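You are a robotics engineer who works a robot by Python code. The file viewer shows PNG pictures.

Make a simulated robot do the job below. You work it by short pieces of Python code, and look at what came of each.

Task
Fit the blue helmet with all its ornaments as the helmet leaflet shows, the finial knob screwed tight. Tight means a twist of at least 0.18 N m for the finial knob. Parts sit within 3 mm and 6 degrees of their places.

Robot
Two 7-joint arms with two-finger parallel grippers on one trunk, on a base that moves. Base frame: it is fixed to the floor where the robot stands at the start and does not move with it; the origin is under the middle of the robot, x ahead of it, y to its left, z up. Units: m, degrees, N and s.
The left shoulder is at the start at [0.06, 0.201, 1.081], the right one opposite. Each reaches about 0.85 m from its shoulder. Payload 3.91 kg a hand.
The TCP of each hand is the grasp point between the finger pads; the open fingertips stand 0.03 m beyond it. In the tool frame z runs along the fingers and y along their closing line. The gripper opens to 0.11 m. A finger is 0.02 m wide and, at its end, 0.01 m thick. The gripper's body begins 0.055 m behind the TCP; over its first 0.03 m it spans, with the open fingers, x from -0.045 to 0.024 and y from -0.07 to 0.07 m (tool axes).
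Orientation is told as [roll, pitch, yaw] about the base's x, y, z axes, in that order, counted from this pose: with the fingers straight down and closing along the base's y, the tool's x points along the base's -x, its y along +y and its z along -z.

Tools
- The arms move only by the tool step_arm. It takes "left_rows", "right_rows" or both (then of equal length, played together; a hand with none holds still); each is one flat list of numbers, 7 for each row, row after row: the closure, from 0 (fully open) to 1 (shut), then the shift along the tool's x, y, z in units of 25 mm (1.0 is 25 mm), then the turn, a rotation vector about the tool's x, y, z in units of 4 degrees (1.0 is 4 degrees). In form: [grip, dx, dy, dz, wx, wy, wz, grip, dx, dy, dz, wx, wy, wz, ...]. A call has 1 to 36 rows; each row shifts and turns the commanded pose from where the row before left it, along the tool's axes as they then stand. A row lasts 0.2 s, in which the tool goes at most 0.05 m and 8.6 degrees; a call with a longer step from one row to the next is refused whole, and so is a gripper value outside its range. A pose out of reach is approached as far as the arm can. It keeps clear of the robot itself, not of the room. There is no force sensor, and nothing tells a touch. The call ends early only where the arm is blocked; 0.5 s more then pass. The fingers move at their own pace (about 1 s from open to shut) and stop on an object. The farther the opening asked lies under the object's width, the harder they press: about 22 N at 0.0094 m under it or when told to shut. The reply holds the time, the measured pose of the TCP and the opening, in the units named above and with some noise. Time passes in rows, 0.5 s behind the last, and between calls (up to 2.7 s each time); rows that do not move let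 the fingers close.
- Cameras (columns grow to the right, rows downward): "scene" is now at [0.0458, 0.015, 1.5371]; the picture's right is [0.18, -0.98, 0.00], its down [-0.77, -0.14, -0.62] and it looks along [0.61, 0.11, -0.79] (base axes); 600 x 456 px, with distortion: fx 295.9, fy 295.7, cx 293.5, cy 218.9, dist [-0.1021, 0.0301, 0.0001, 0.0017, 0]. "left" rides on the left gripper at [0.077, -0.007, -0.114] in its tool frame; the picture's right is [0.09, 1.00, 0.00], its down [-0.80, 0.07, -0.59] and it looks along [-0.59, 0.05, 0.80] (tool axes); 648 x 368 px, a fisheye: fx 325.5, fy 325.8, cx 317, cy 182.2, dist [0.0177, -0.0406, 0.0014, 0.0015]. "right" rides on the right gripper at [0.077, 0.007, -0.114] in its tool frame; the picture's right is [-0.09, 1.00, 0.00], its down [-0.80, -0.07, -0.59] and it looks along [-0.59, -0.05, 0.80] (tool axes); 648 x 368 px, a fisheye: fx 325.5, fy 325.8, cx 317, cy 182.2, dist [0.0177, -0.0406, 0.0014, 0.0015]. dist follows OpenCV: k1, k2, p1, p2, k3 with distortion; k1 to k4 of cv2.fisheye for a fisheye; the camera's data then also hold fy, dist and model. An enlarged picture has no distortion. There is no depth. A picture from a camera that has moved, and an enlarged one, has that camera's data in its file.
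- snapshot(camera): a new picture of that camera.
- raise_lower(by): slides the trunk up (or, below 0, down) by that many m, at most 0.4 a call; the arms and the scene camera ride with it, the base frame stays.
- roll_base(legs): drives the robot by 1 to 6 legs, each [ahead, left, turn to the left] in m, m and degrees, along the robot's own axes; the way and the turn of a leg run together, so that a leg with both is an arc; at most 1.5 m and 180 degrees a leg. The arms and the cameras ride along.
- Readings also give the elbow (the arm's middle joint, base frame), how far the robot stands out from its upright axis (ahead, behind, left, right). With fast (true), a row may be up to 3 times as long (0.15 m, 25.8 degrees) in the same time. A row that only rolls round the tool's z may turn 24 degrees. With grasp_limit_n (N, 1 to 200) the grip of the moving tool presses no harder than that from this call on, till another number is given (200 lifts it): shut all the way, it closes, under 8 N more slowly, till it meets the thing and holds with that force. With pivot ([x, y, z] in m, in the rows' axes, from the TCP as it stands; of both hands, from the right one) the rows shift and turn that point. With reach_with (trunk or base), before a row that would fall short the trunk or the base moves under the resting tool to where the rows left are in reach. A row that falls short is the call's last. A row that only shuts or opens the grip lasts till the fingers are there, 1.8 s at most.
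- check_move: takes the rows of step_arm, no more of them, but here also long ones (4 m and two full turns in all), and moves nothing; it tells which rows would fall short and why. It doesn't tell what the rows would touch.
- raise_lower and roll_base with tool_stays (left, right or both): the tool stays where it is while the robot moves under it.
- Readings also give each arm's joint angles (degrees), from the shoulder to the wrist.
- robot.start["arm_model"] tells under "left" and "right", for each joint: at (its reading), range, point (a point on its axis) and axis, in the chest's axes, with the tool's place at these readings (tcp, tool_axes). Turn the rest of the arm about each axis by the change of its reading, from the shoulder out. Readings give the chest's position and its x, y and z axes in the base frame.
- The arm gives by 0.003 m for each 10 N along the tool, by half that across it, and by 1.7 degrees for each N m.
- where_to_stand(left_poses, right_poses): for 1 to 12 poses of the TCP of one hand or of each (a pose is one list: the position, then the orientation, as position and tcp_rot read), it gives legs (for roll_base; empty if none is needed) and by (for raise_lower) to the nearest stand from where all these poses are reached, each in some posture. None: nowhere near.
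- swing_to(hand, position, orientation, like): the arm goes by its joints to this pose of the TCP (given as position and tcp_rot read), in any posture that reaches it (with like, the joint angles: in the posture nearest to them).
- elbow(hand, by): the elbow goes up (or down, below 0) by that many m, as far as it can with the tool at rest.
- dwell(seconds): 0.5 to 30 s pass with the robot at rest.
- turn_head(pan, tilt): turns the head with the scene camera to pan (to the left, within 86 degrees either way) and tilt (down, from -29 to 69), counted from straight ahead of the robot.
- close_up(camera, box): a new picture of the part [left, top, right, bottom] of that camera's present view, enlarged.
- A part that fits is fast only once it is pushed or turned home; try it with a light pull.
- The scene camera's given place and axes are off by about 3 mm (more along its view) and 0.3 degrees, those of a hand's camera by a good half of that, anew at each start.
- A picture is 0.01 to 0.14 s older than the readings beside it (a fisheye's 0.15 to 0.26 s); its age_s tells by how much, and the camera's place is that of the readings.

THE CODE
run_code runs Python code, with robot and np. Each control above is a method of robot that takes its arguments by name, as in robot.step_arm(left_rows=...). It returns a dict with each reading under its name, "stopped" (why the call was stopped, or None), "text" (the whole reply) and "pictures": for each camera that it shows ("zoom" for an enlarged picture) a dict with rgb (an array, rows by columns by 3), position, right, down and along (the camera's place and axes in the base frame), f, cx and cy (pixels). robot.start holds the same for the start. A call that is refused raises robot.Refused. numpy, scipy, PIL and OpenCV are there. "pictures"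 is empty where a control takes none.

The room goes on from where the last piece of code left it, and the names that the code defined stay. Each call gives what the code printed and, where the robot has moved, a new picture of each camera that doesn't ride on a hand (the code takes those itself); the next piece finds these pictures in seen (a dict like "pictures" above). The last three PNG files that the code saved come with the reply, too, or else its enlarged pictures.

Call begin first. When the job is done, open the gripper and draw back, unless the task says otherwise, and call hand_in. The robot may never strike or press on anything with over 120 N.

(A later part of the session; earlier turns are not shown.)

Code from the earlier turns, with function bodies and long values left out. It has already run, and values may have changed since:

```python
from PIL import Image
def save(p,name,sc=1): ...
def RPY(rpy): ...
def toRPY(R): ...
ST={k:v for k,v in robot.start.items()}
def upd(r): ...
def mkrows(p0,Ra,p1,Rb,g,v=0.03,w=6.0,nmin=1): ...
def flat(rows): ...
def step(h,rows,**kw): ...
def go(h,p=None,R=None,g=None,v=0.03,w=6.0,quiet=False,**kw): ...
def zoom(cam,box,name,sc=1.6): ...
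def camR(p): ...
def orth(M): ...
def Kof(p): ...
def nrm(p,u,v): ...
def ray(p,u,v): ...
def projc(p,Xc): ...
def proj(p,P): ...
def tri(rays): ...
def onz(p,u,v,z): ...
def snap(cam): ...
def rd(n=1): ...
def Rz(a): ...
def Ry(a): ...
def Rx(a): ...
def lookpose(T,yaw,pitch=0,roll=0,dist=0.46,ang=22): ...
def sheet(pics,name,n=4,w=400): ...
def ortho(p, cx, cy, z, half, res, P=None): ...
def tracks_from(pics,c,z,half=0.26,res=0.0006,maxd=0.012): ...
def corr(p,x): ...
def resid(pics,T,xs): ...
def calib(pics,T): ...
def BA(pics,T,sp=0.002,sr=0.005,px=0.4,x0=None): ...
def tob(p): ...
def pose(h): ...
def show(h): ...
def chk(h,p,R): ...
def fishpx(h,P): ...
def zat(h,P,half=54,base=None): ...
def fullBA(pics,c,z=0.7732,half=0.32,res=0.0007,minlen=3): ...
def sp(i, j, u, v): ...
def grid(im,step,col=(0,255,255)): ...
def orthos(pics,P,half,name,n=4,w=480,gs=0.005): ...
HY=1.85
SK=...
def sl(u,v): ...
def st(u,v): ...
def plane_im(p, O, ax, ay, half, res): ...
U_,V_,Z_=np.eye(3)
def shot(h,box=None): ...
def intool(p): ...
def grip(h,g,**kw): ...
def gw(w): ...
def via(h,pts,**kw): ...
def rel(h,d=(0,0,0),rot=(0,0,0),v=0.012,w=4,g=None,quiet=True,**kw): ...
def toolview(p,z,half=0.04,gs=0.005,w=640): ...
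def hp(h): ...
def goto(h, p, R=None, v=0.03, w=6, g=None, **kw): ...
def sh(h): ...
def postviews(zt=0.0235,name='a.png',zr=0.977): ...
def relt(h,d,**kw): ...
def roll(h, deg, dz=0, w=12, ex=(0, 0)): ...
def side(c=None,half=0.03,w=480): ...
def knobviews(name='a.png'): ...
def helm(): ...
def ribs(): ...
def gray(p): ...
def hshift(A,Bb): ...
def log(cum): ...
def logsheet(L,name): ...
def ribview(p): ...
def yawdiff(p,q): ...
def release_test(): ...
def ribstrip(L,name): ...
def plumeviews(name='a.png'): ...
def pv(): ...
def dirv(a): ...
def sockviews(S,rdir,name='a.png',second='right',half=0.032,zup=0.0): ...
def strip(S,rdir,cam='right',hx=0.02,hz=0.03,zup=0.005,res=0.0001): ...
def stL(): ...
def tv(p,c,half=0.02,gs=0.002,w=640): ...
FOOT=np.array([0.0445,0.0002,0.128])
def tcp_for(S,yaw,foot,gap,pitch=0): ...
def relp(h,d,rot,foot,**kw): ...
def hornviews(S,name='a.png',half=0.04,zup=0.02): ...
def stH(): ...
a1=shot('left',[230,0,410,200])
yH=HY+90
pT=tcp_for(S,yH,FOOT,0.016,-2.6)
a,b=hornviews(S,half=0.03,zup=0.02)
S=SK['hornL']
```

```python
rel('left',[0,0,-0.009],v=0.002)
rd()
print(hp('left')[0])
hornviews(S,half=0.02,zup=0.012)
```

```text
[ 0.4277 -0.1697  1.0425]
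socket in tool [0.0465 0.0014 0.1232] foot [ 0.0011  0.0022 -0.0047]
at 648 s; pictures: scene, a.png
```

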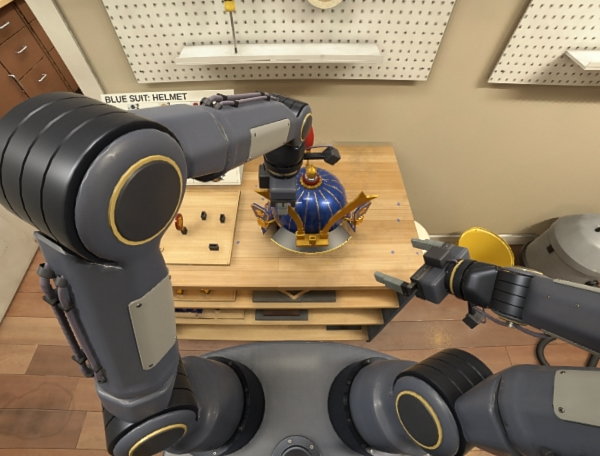

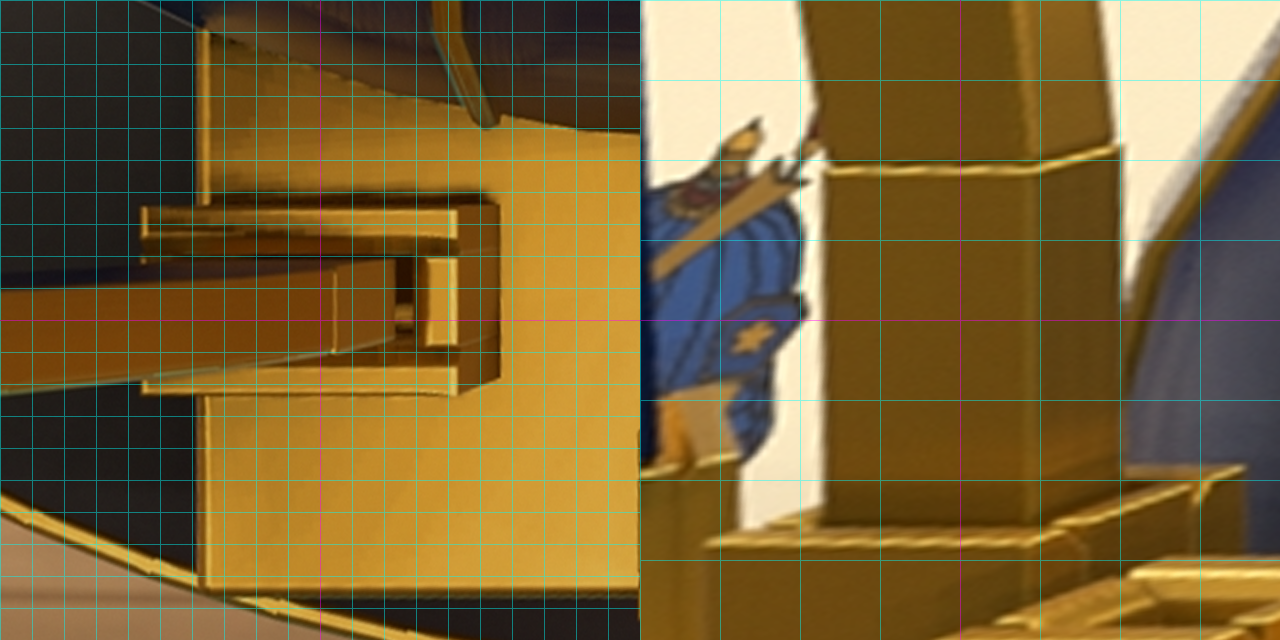

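```python
rel('left',[0,0,-0.017],v=0.002)
rd()
print(hp('left')[0])
hornviews(S,half=0.02,zup=0.012)
```

```text
[ 0.4282 -0.1716  1.0272]
socket in tool [0.0447 0.0019 0.1077] foot [ 0.0016  0.0013 -0.0203]
at 651 s; pictures: scene, a.png
```

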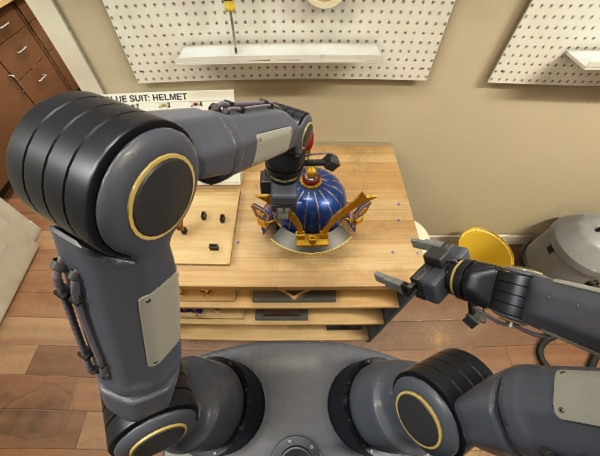

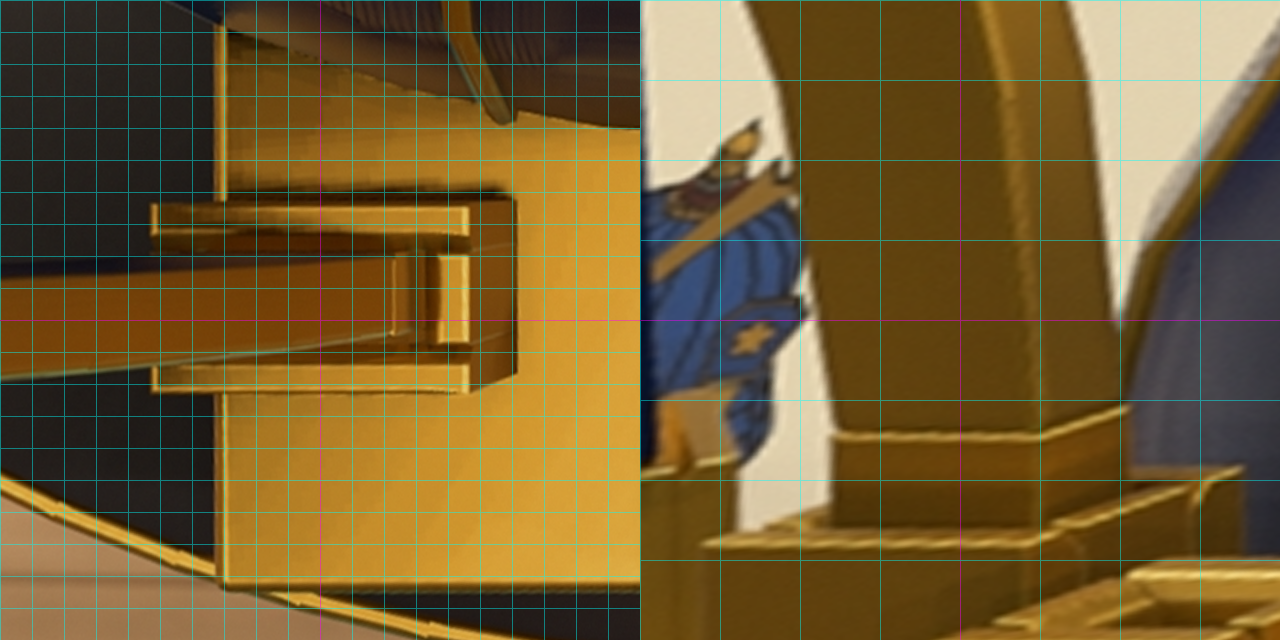

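```python
rel('left',[0,0,-0.004],v=0.002)
rd()
print(hp('left')[0])
hornviews(S,'a.png',half=0.02,zup=0.012)
rel('left',[0,0,-0.002],v=0.002)
rd()
print(hp('left')[0])
hornviews(S,'b.png',half=0.02,zup=0.012)
```

```text
[ 0.4283 -0.17    1.0239]
socket in tool [0.0456 0.0021 0.1045] foot [ 0.0017  0.0021 -0.0235]
[ 0.4283 -0.17    1.0238]
socket in tool [0.0456 0.0021 0.1045] foot [ 0.0018  0.0021 -0.0235]
at 653 s; pictures: scene, a.png, b.png
```

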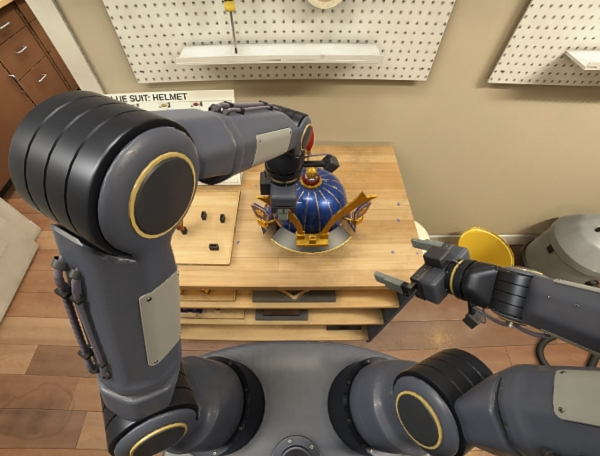

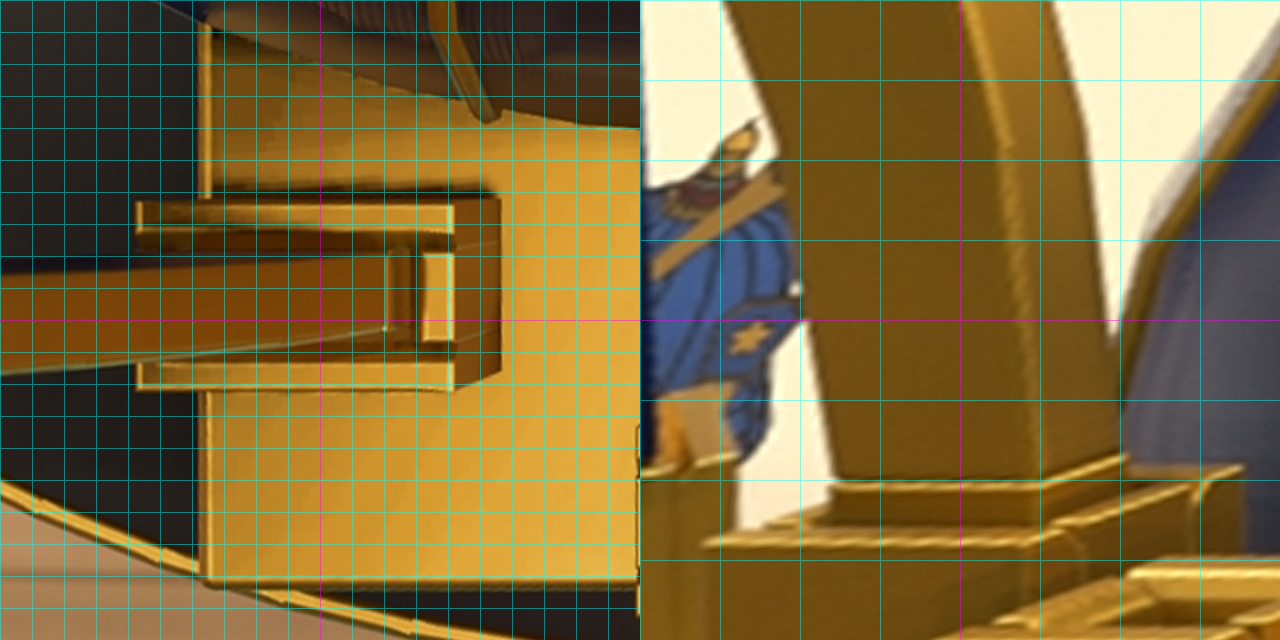

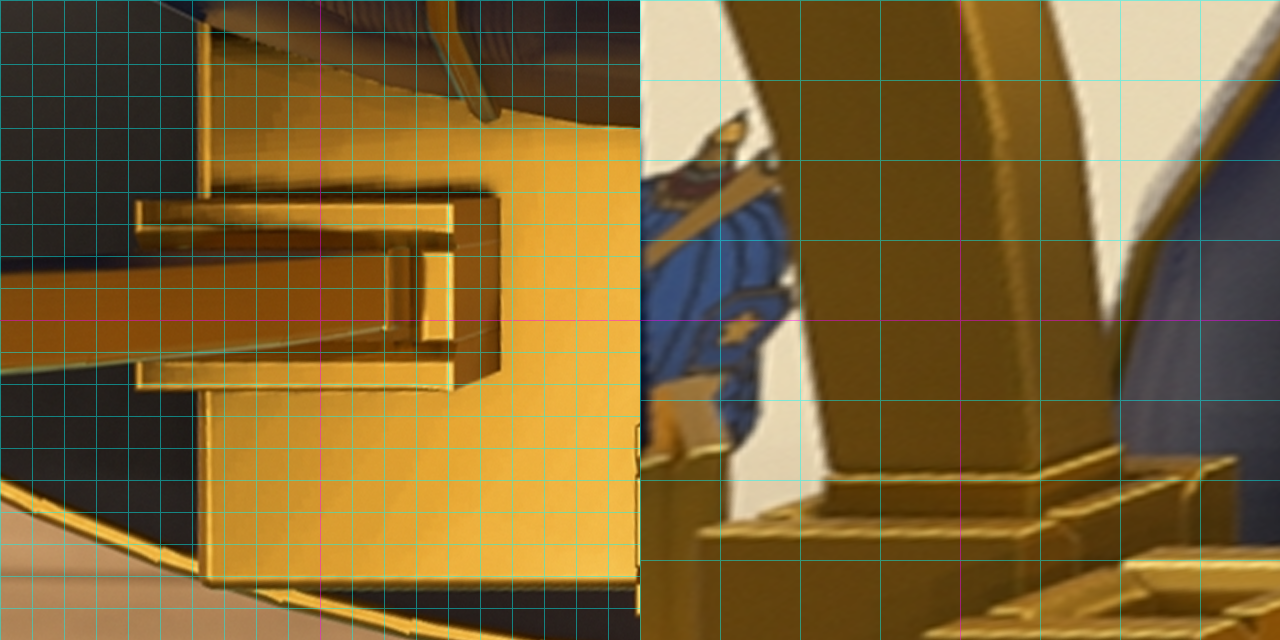

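```python
rel('left',[0,0,0.002],v=0.002)
grip('left',gw(0.03))
rd()
hornviews(S,'a.png',half=0.02,zup=0.012)
rel('left',[0,0,0.03],v=0.005)
rel('left',[0,0,0.10],v=0.015)
rd()
print(hp('left')[0])
pl=shot('left'); pr=shot('right')
save(pl,'b.png',2); save(pr,'c.png',2)
```

```text
socket in tool [0.0457 0.0024 0.1025] foot [ 0.002   0.0025 -0.0254]
[ 0.4289 -0.1714  1.1507]
at 659 s; pictures: scene, a.png, b.png, c.png
```

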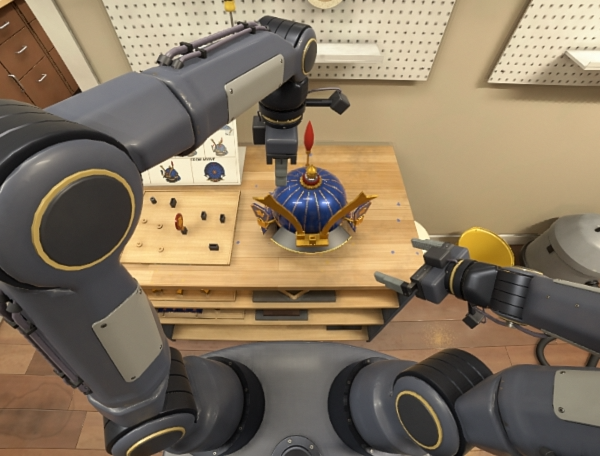

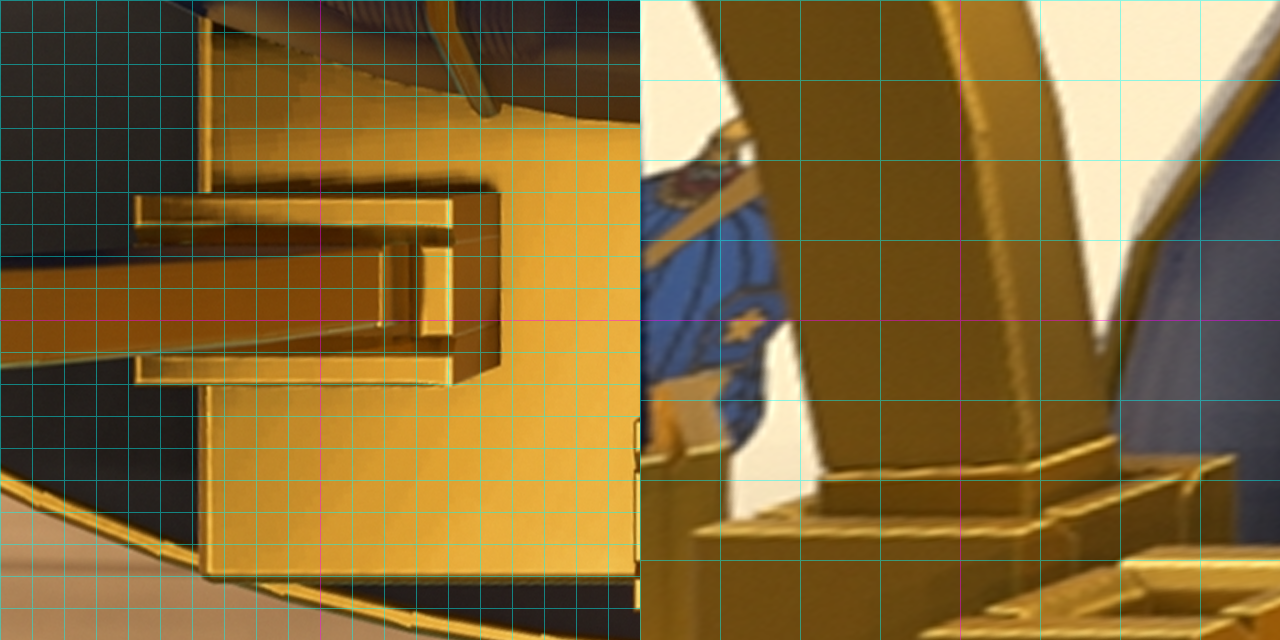

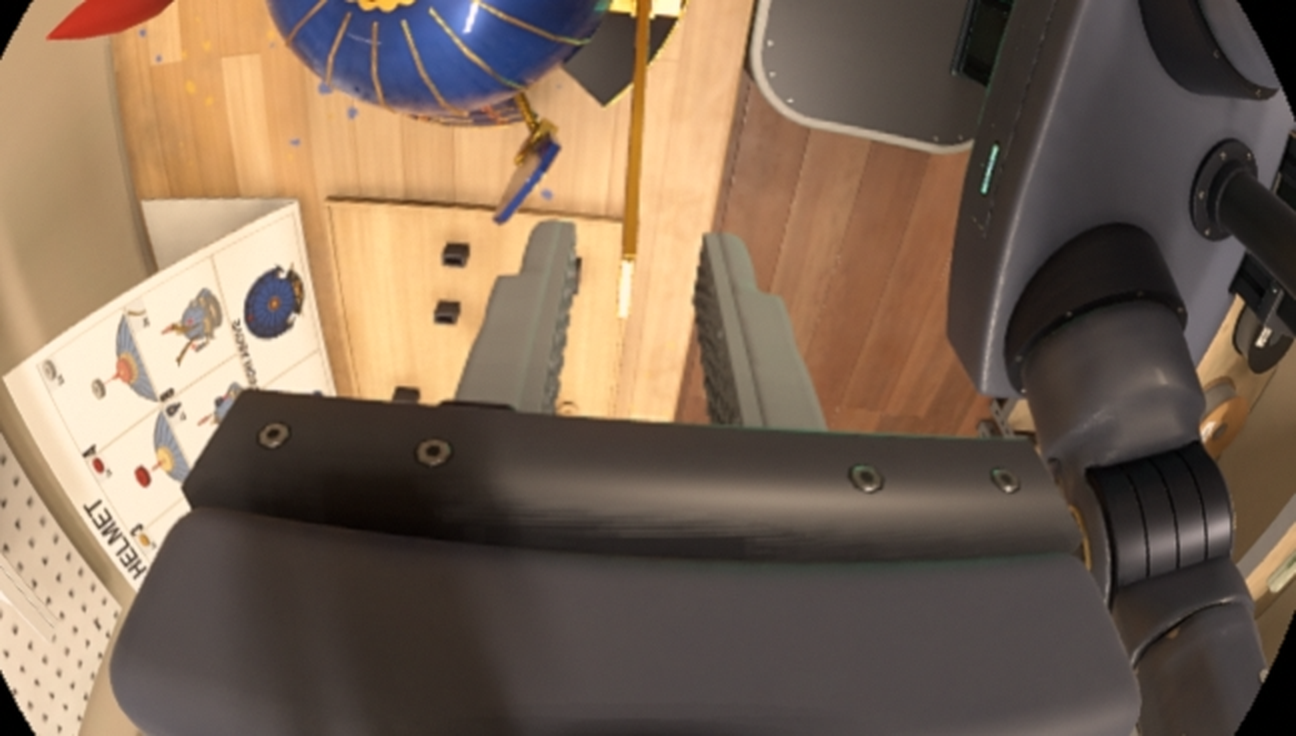

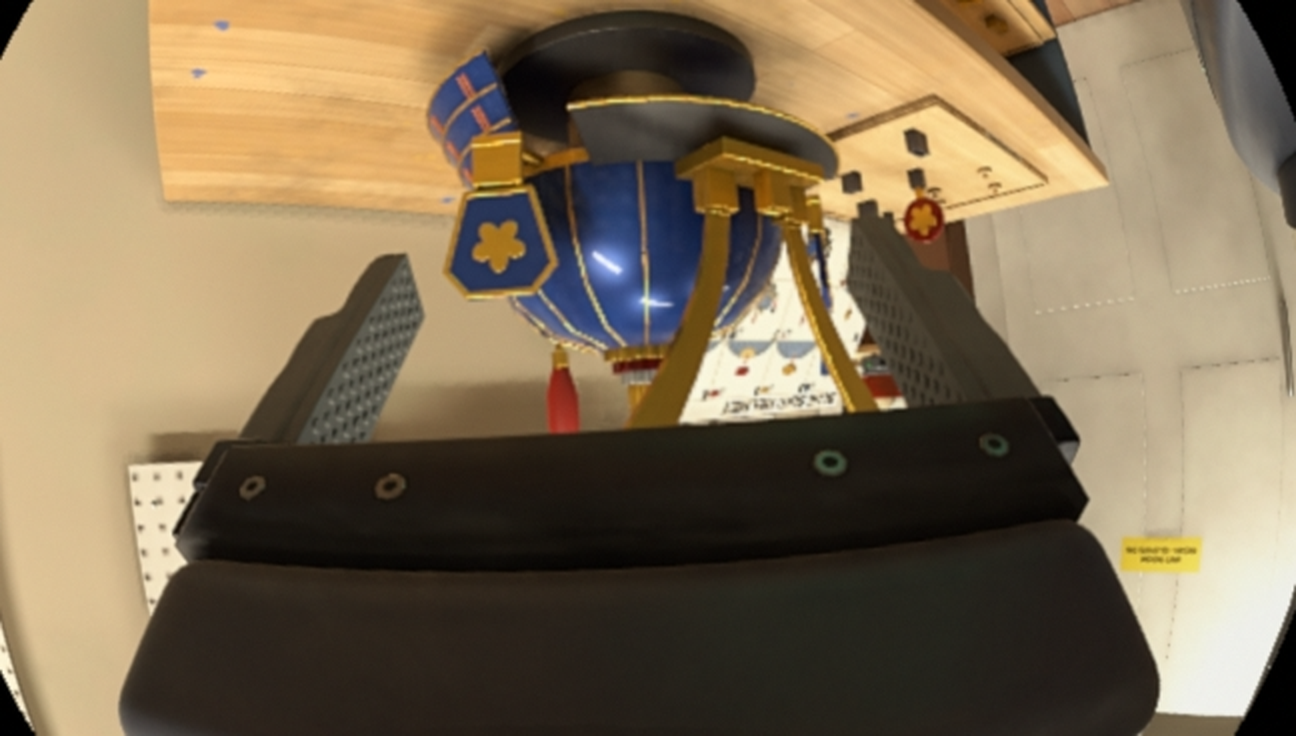

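```python
via('left',[([0.45,-0.05,1.15],[0,0,50]),([0.50,0.12,1.10],[0,0,0]),([0.510,0.134,0.935],[0,0,0])],v=0.03)
rd()
print(hp('left'))
pl=shot('left'); save(pl,'a.png',2)
C=np.array([0.510,0.134,0.844])
z=zat('left',C,0.045); save(z,'b.png',1)
z=zat('scene',C,0.06); save(z,'c.png',1)
```

```text
left pos [ 0.4502 -0.0507  1.1505] rpy [ 0.  -0.5 49.9] open 0.0298 q [-42.9, 21.6, -30.8, 85.3, -9.0, 80.4, 65.1] t 661.0
left pos [0.4998 0.1209 1.0988] rpy [-0.3  0.4  0.2] open 0.0298 q [-12.7, 25.2, -25.5, 77.4, -9.1, 76.6, -8.4] t 663.3
left pos [0.5116 0.132  0.9347] rpy [ 0.  -0.3 -0. ] open 0.0298 q [-4.3, 38.7, -25.5, 87.0, -4.7, 51.4, -13.0] t 665.4
(array([0.5118, 0.1334, 0.9352]), array([[-1.    ,  0.0021,  0.0045],
       [ 0.0021,  1.    ,  0.0026],
       [-0.0045,  0.0026, -1.    ]]))
at 666 s; pictures: scene, a.png, b.png, c.png
```

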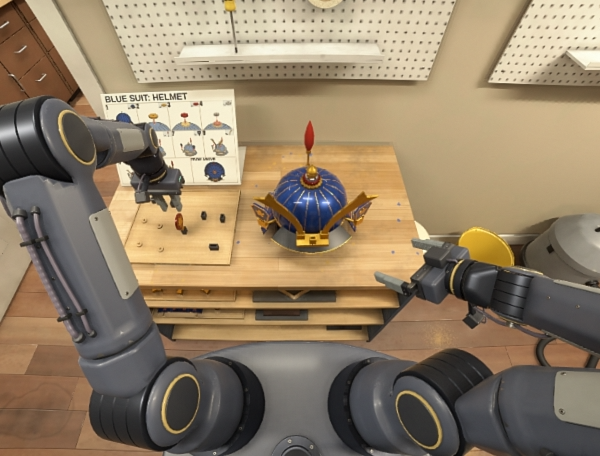

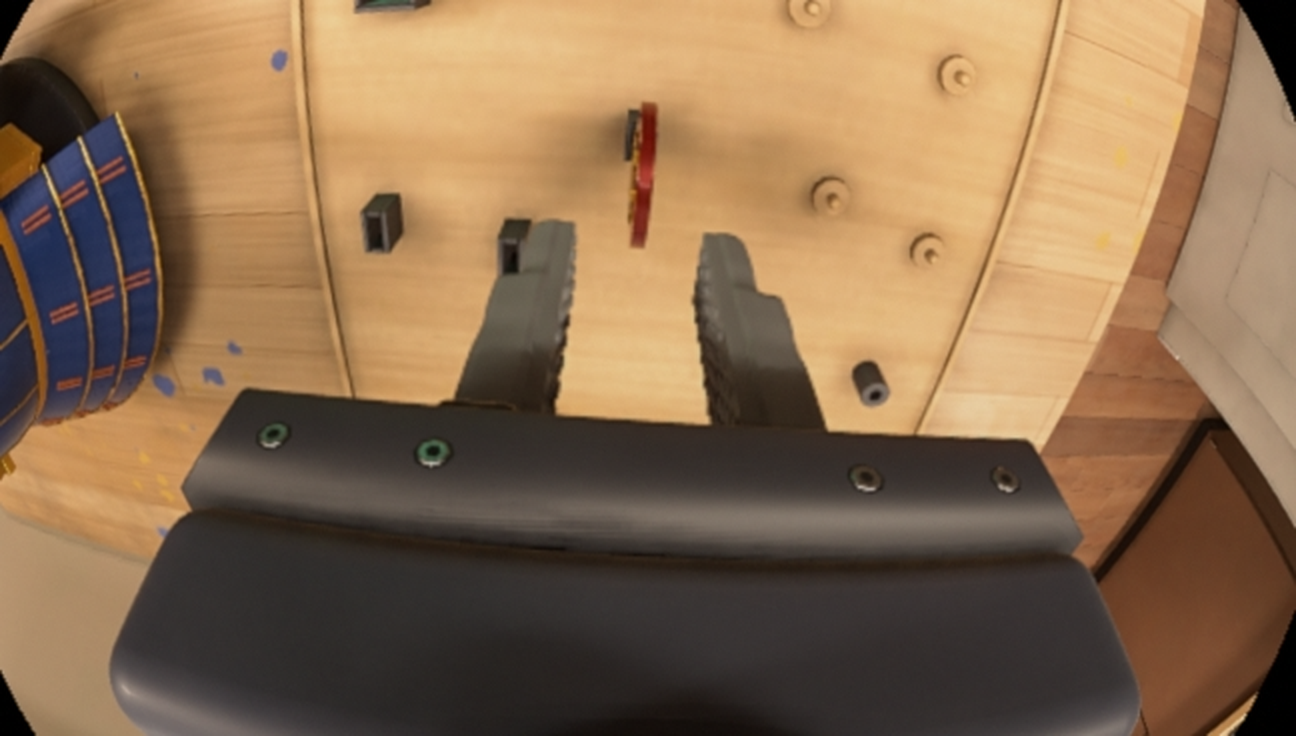

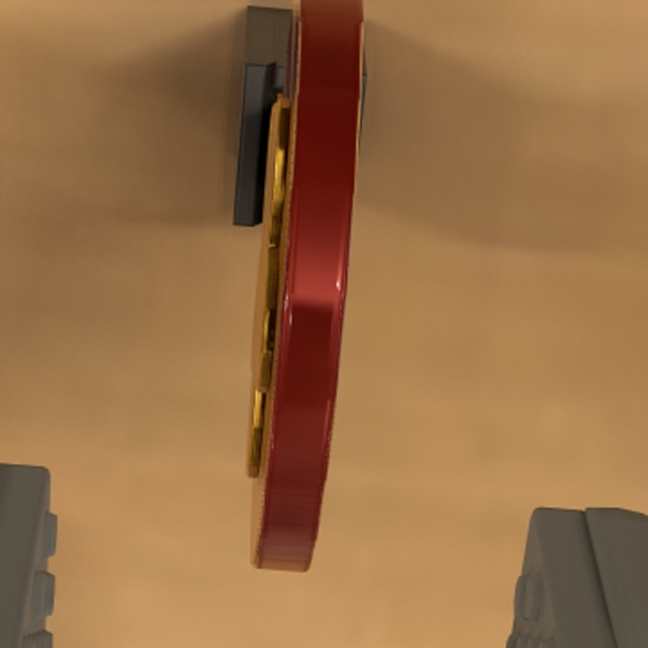

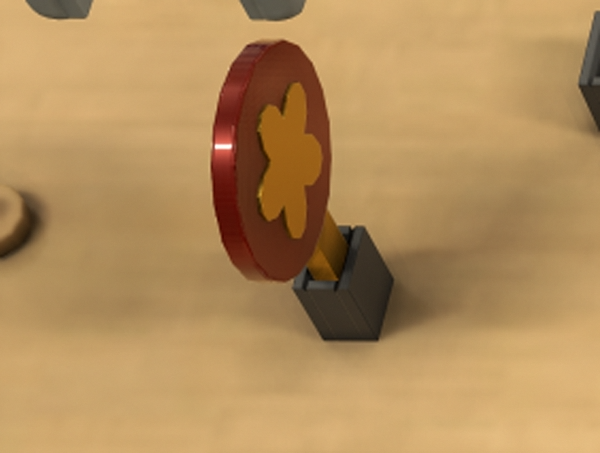

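```python
a=zat('left',C,54)
p,R=a['hp'],a['hR']
print(R.T@(C-p))
b=zat('right',C,54); s=zat('scene',C,50)
sheet([toolview(a,p[2]-0.855,0.04,0.005), grid(plane_im(b,C,U_,Z_,0.064,0.0002),25)],'a.png',2,640)
sheet([grid(plane_im(s,C,U_,Z_,0.064,0.0002),25), toolview(a,p[2]-0.803,0.04,0.005)],'b.png',2,640)
```

```text
[0.0022 0.0003 0.0912]
at 666 s; pictures: a.png, b.png
```

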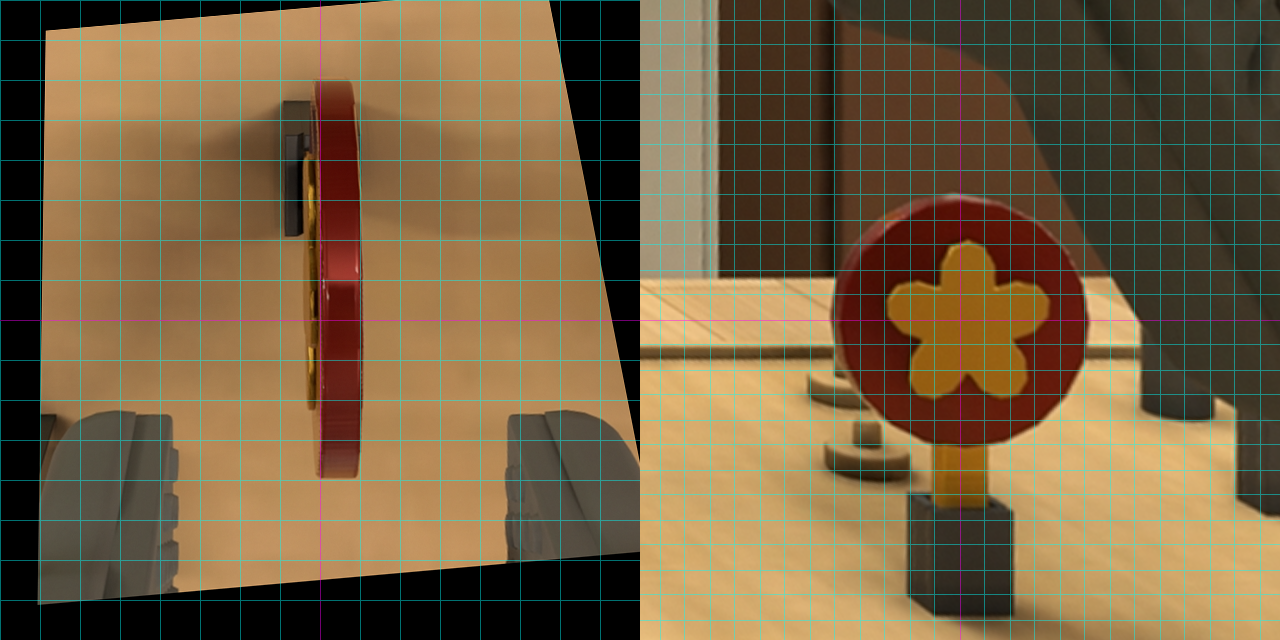

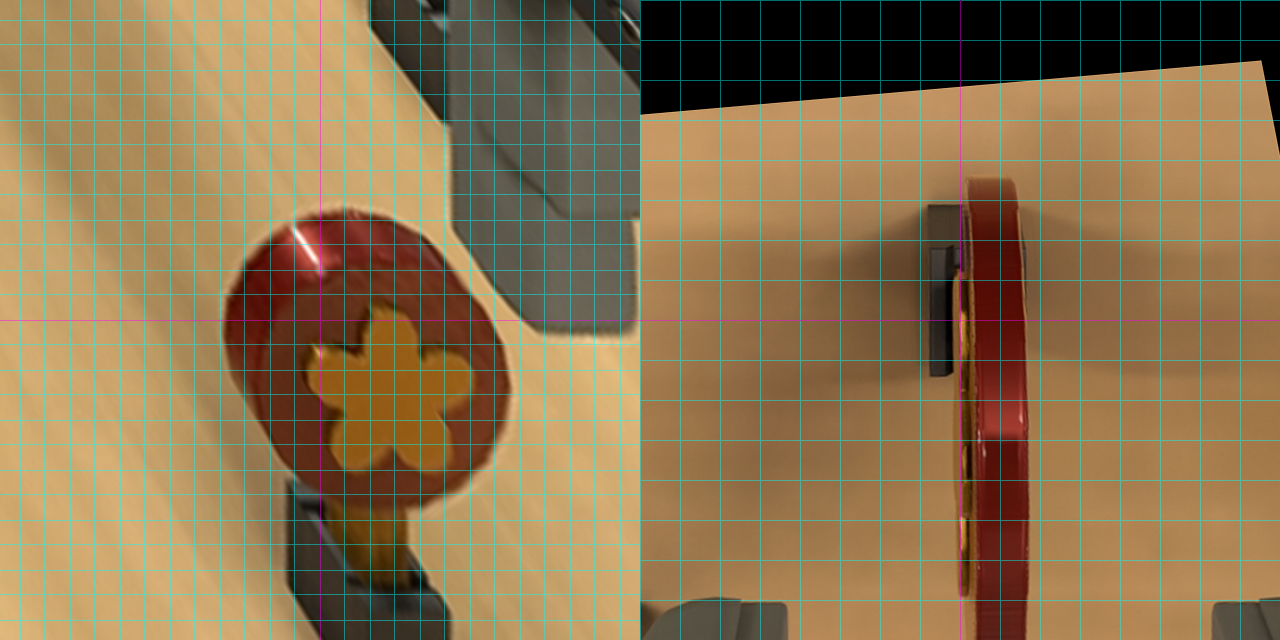

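```python
rel('left',[-0.0013,0.0022,-0.03],v=0.01)
rel('left',[0,0,-0.028],v=0.006)
rd()
a=zat('left',C,54)
p,R=a['hp'],a['hR']
print(p,R.T@(C-p))
b=zat('right',C,54)
sheet([toolview(a,0.02,0.04,0.005), grid(plane_im(b,C,U_,Z_,0.064,0.0002),25)],'a.png',2,640)
```

```text
[0.5101 0.1358 0.8782] [ 0.0004 -0.0018  0.0342]
at 669 s; pictures: scene, a.png
```

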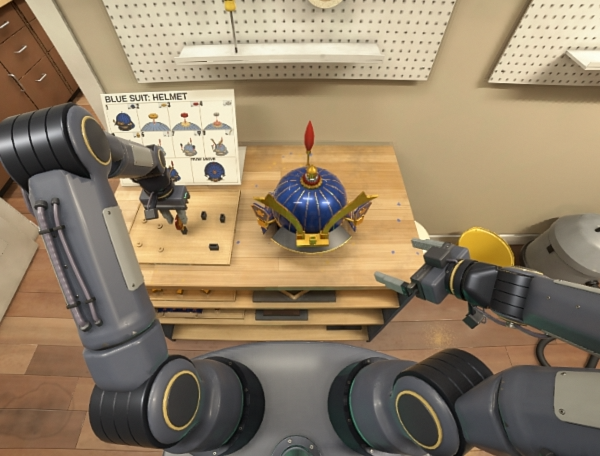

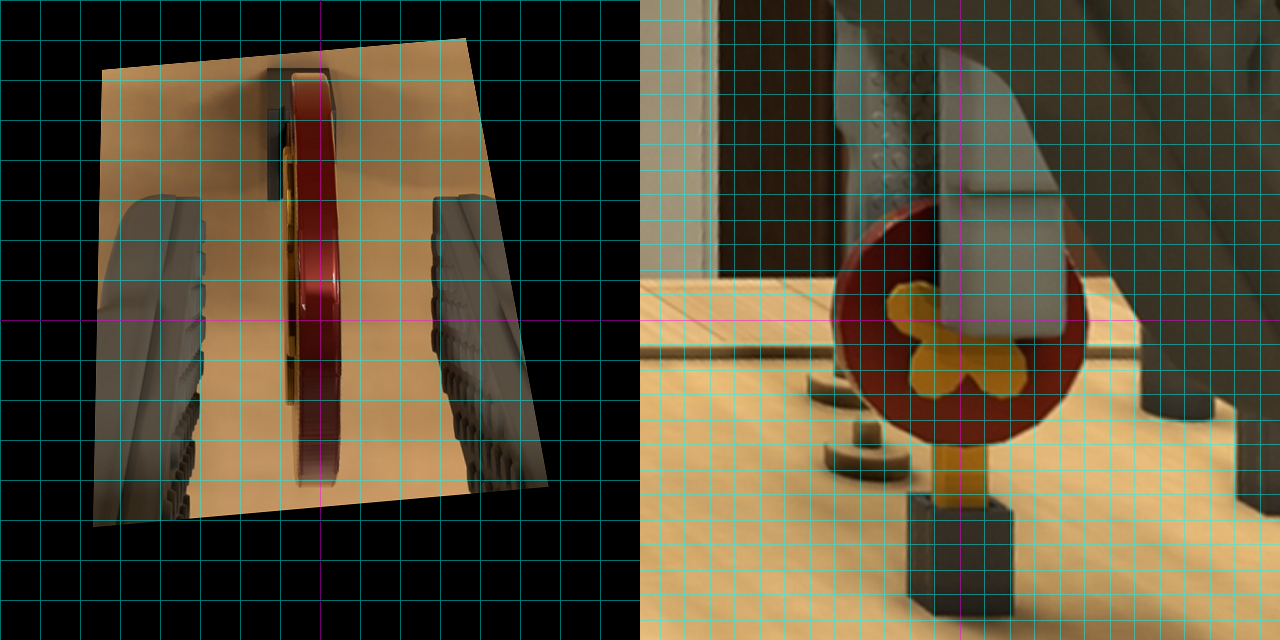

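```python
grip('left',gw(0.012))
r=grip('left',1)
rd(); sh('left')
a=zat('left',C,54); b=zat('right',C,54)
p0,R0=hp('left')
im1=[toolview(a,0.02,0.04,0.005), grid(plane_im(b,C+[0,0.002,0],U_,Z_,0.064,0.0002),25)]
sheet(im1,'a.png',2,640)
rel('left',[0,0,0.025],v=0.003)
rel('left',[0,0,0.025],v=0.008)
rd(); sh('left')
p,R=hp('left')
C2=C+[0,0.002,0.04]
a=zat('left',p+R@np.array([0,0,0.034]),54); b=zat('right',C2,54)
sheet([toolview(a,0.02,0.04,0.005), grid(plane_im(b,C2,U_,Z_,0.064,0.0002),25)],'b.png',2,640)
print(p0,p,C2)
```

```text
left hp [0.5099 0.1367 0.8795] [ 0.11 -0.19 -0.24] open 0.0039 q7 -14.1 t 671.1
left hp [0.5102 0.1369 0.9288] [-0.   -0.    0.06] open 0.0039 q7 -13.2 t 675.0
[0.5099 0.1367 0.8795] [0.5102 0.1369 0.9288] [0.51  0.136 0.884]
at 675 s; pictures: scene, a.png, b.png
```

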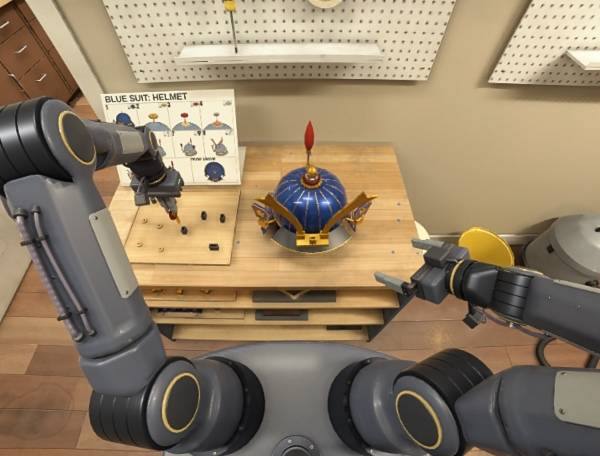

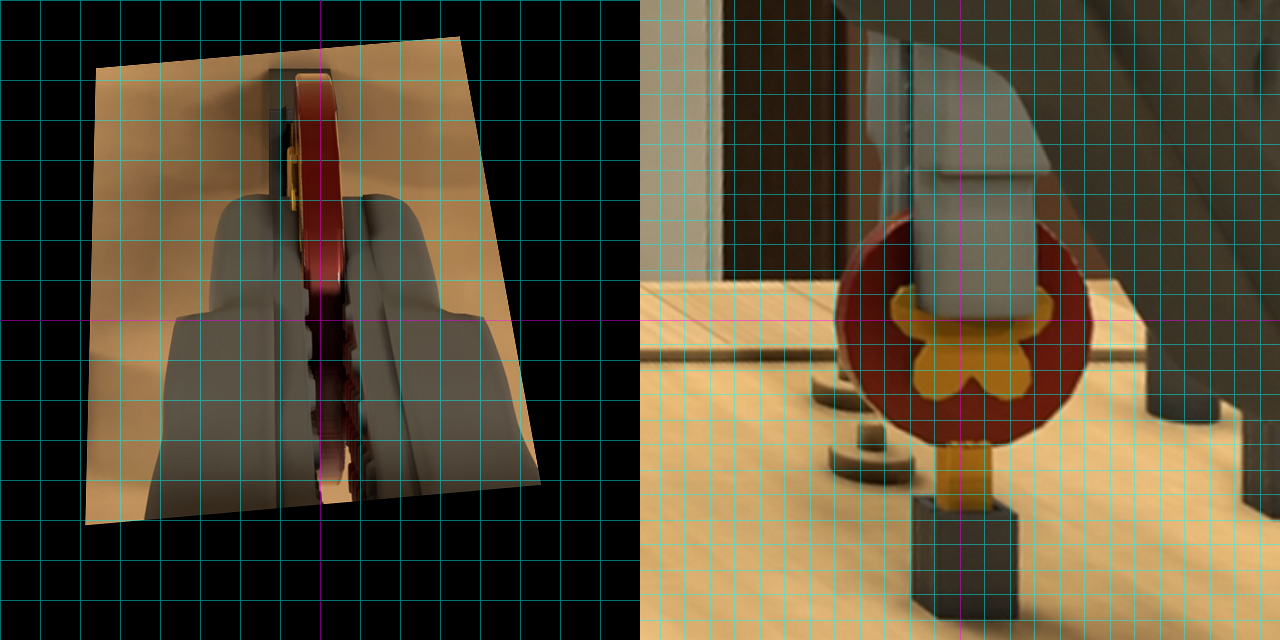

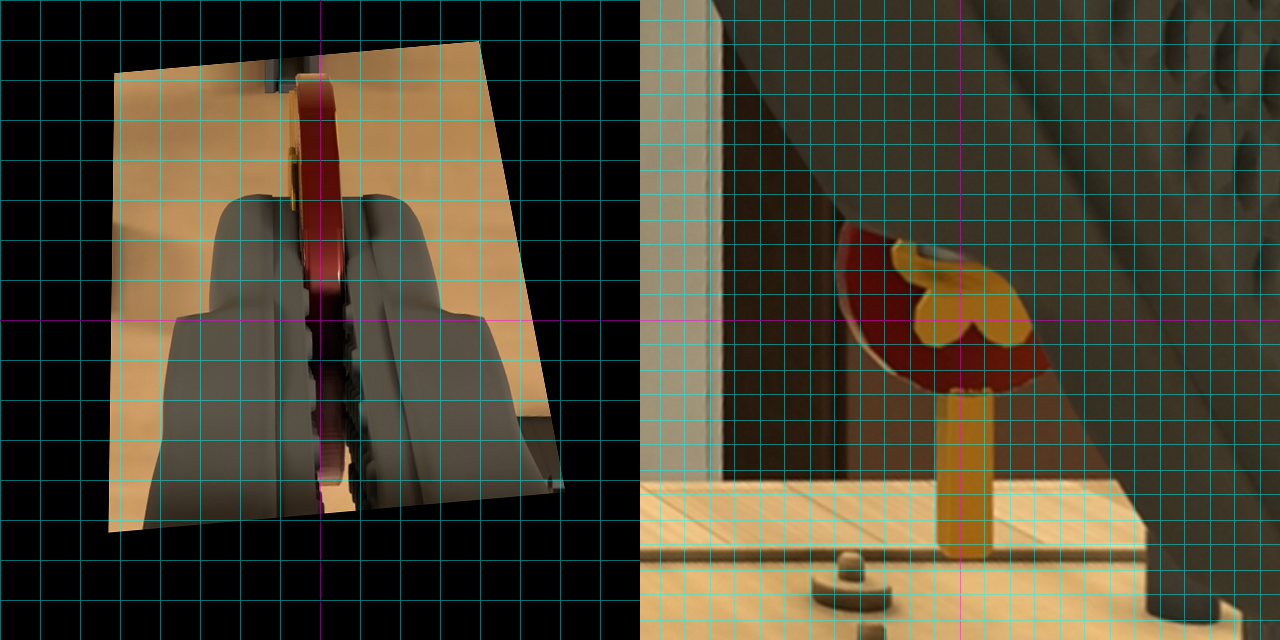

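```python
FOOT=np.array([0,0,0.092]); S=SK['crest']; yC=-88.15
print(S)
for g in (0.18,0.1,0.02,-0.022):
    print(g,tcp_for(S,yC,FOOT,g),chk('left',tcp_for(S,yC,FOOT,g),[0,0,yC])['text'][:150])
ok=via('left',[([0.50,0.12,1.08],[0,0,0]),([0.44,0.0,1.20],[0,0,-35]),(tcp_for(S,yC,FOOT,0.19),[0,0,yC]),(tcp_for(S,yC,FOOT,0.10),[0,0,yC])],v=0.025)
rd(); sh('left')
pl=shot('left'); save(pl,'a.png',2)
z=zat('scene',S+[0,0,0.1],0.2); save(z,'b.png',2)
```

```text
[ 0.4143 -0.2406  0.9175]
0.18 [ 0.4141 -0.2403  1.1895] every row is in reach
0.1 [ 0.4141 -0.2403  1.1095] every row is in reach
0.02 [ 0.4141 -0.2403  1.0295] every row is in reach
-0.022 [ 0.4141 -0.2403  0.9875] every row is in reach
left pos [0.5   0.12  1.078] rpy [ 0.  -0.2 -0. ] open 0.0039 q [-12.5, 26.1, -26.0, 80.1, -9.0, 72.3, -8.6] t 676.8
left pos [ 0.4423 -0.0009  1.2014] rpy [  0.    0.3 -34.7] open 0.0039 q [-28.2, 15.3, -15.0, 79.0, -15.5, 91.2, -21.0] t 679.0
left pos [ 0.4134 -0.2393  1.2   ] rpy [  0.2  -0.7 -88.4] open 0.0039 q [-43.6, 32.1, 0.5, 69.6, -14.2, 91.8, -43.4] t 681.4
left pos [ 0.413  -0.2398  1.1095] rpy [ -0.3   0.3 -88.2] open 0.0039 q [-41.1, 34.3, 0.1, 82.8, -15.4, 77.1, -41.8] t 682.8
left hp [ 0.4139 -0.2401  1.1102] [ -0.43   0.47 -88.06] open 0.0039 q7 -41.8 t 683.3
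at 683 s; pictures: scene, a.png, b.png
```

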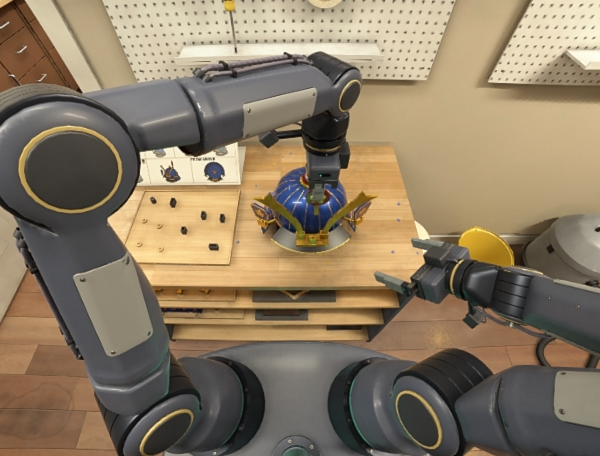

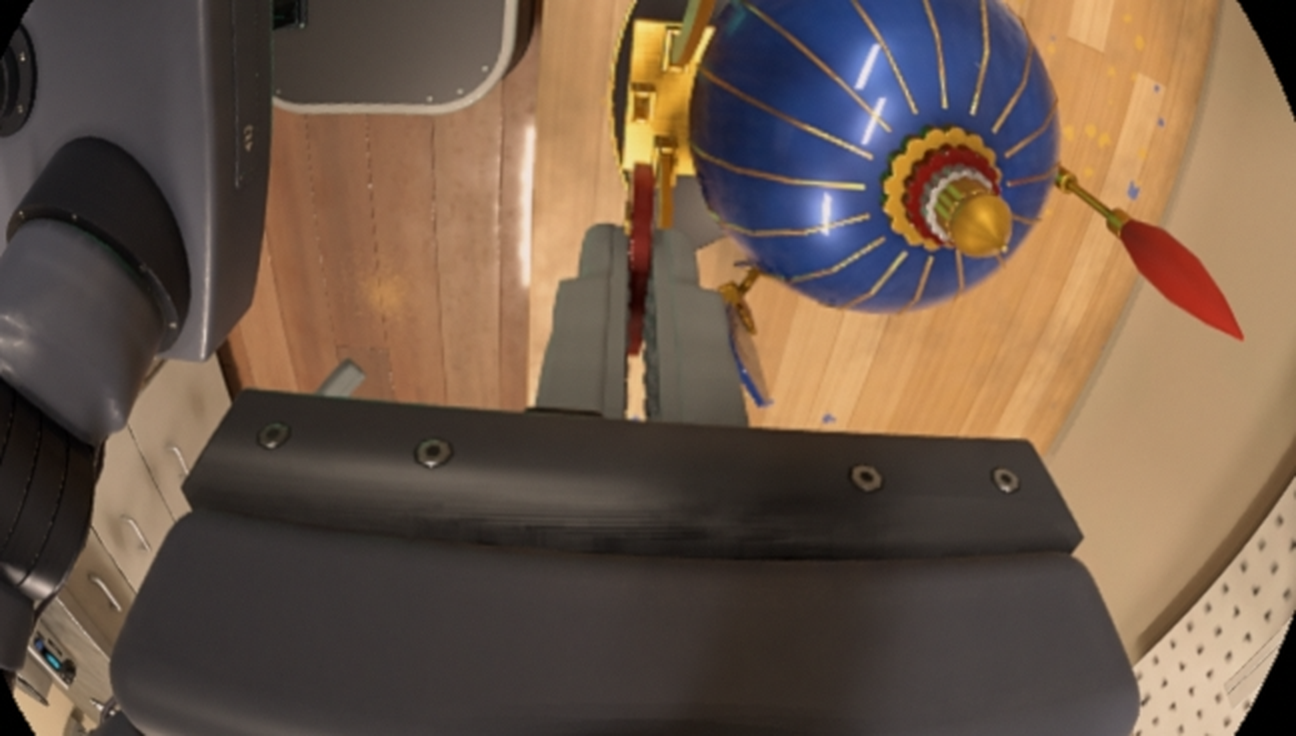

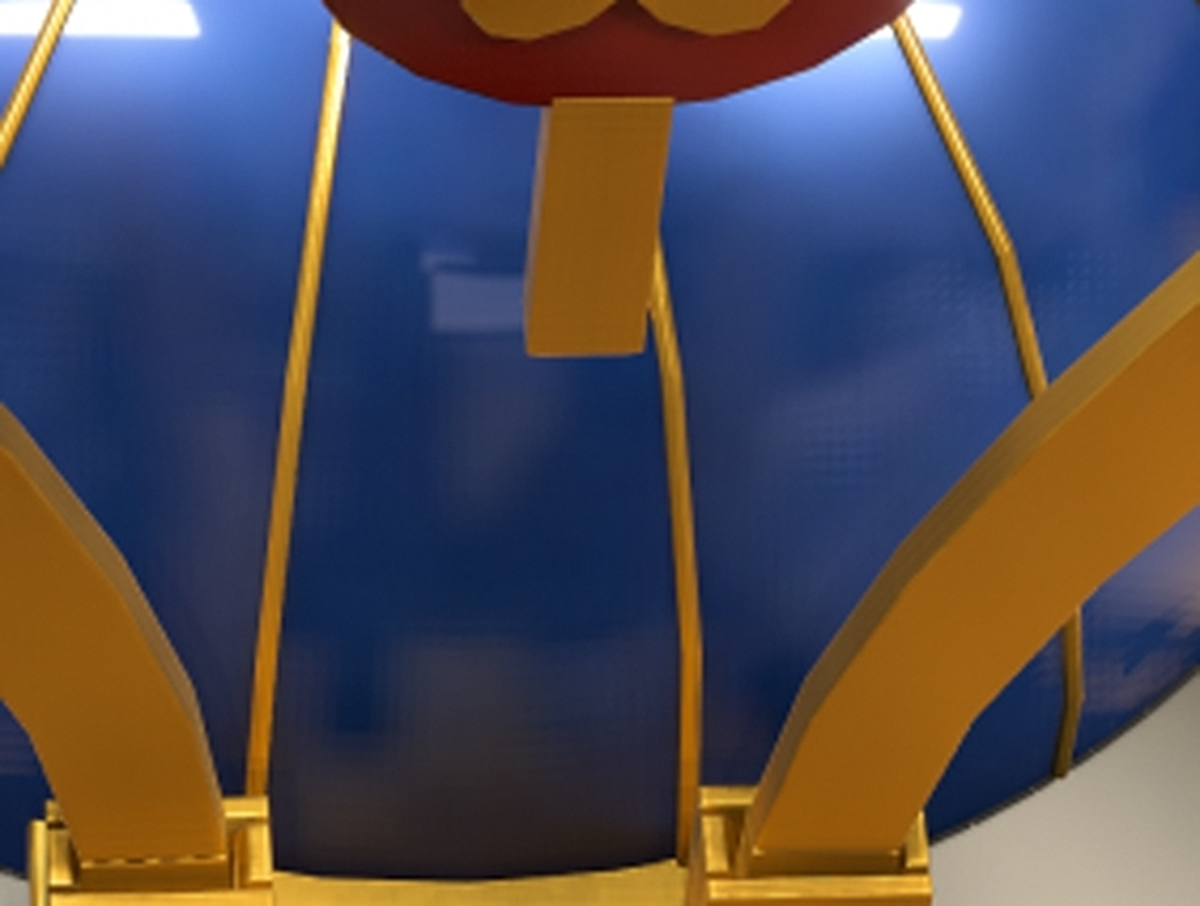

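```python
Q=np.array([0.428,-0.2402,1.08])
s=zat('scene',Q,90)
im=grid(plane_im(s,Q,dirv(HY-90),Z_,0.2,0.0004),25)
a=zat('left',S,54)
zt=float((a['hR'].T@(S-a['hp']))[2]); print(a['hR'].T@(S-a['hp']))
Image.fromarray(np.array(im)).save('a.png')
sheet([toolview(a,zt,0.02,0.002)],'b.png',1,640)
```

```text
[-0.0015  0.0015  0.1927]
at 683 s; pictures: a.png, b.png
```

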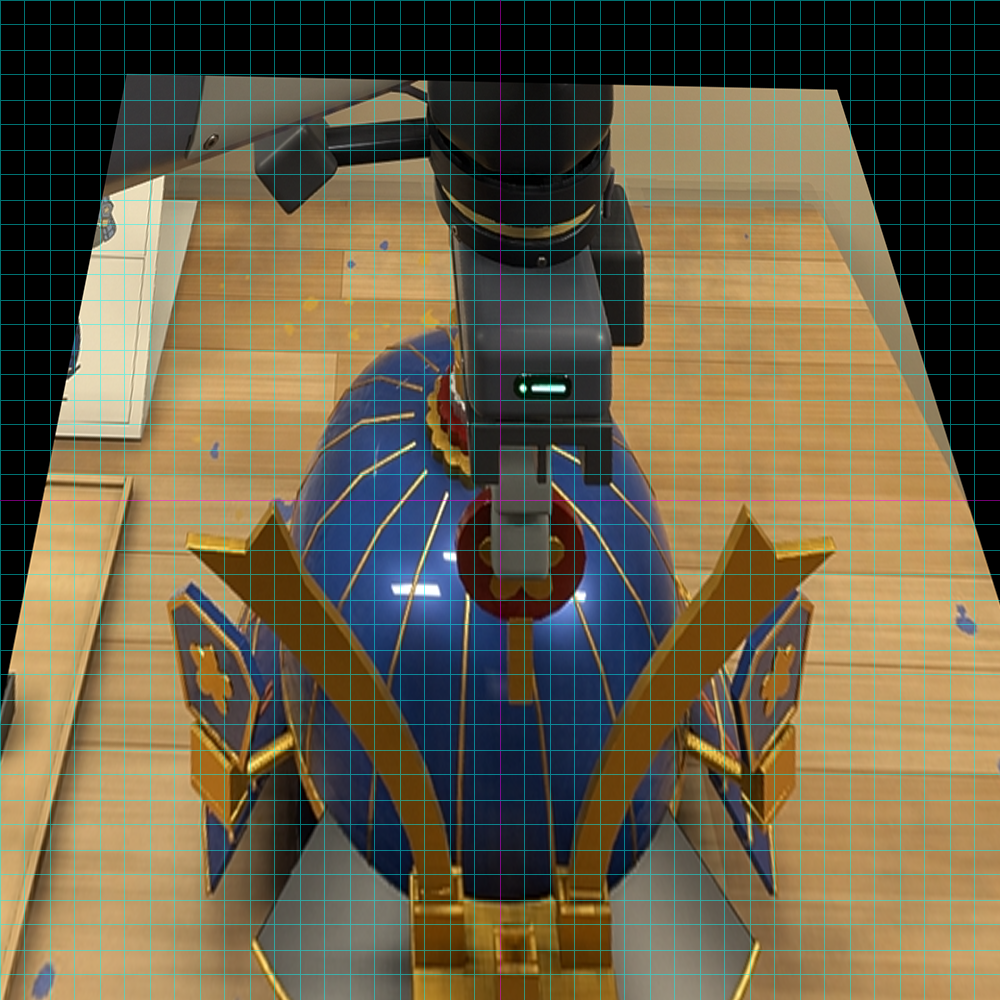

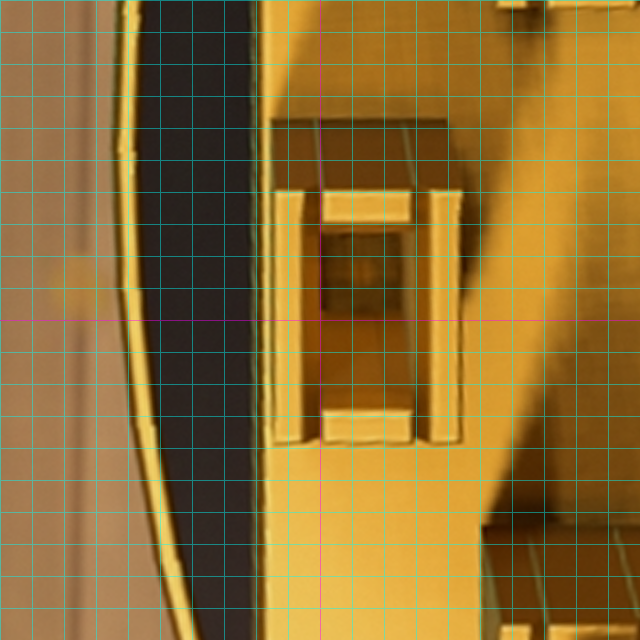

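```python
goto('left',tcp_for(S,yC,FOOT,0.025)+[0.001,0,0],[0,0,yC],v=0.012)
rd(); sh('left')
def crestviews(name='a.png'):
    a=zat('left',S,54); b=zat('right',S+[0,0,0.012],54); s=zat('scene',S+[0,0,0.012],50)
    c=a['hR'].T@(S-a['hp']); print('socket in tool',c)
    sheet([toolview(a,float(c[2]),0.02,0.002),grid(plane_im(b,S+[0,0,0.012],dirv(HY-90),Z_,0.032,0.0001),50),grid(plane_im(s,S+[0,0,0.012],dirv(HY-90),Z_,0.032,0.0001),50)],name,3,640)
    return a,b,s
crestviews();
```

```text
left hp [ 0.4137 -0.2391  1.0345] [  0.14   0.   -87.95] open 0.0039 q7 -40.7 t 685.7
socket in tool [-0.0012  0.      0.117 ]
at 686 s; pictures: scene, a.png
```

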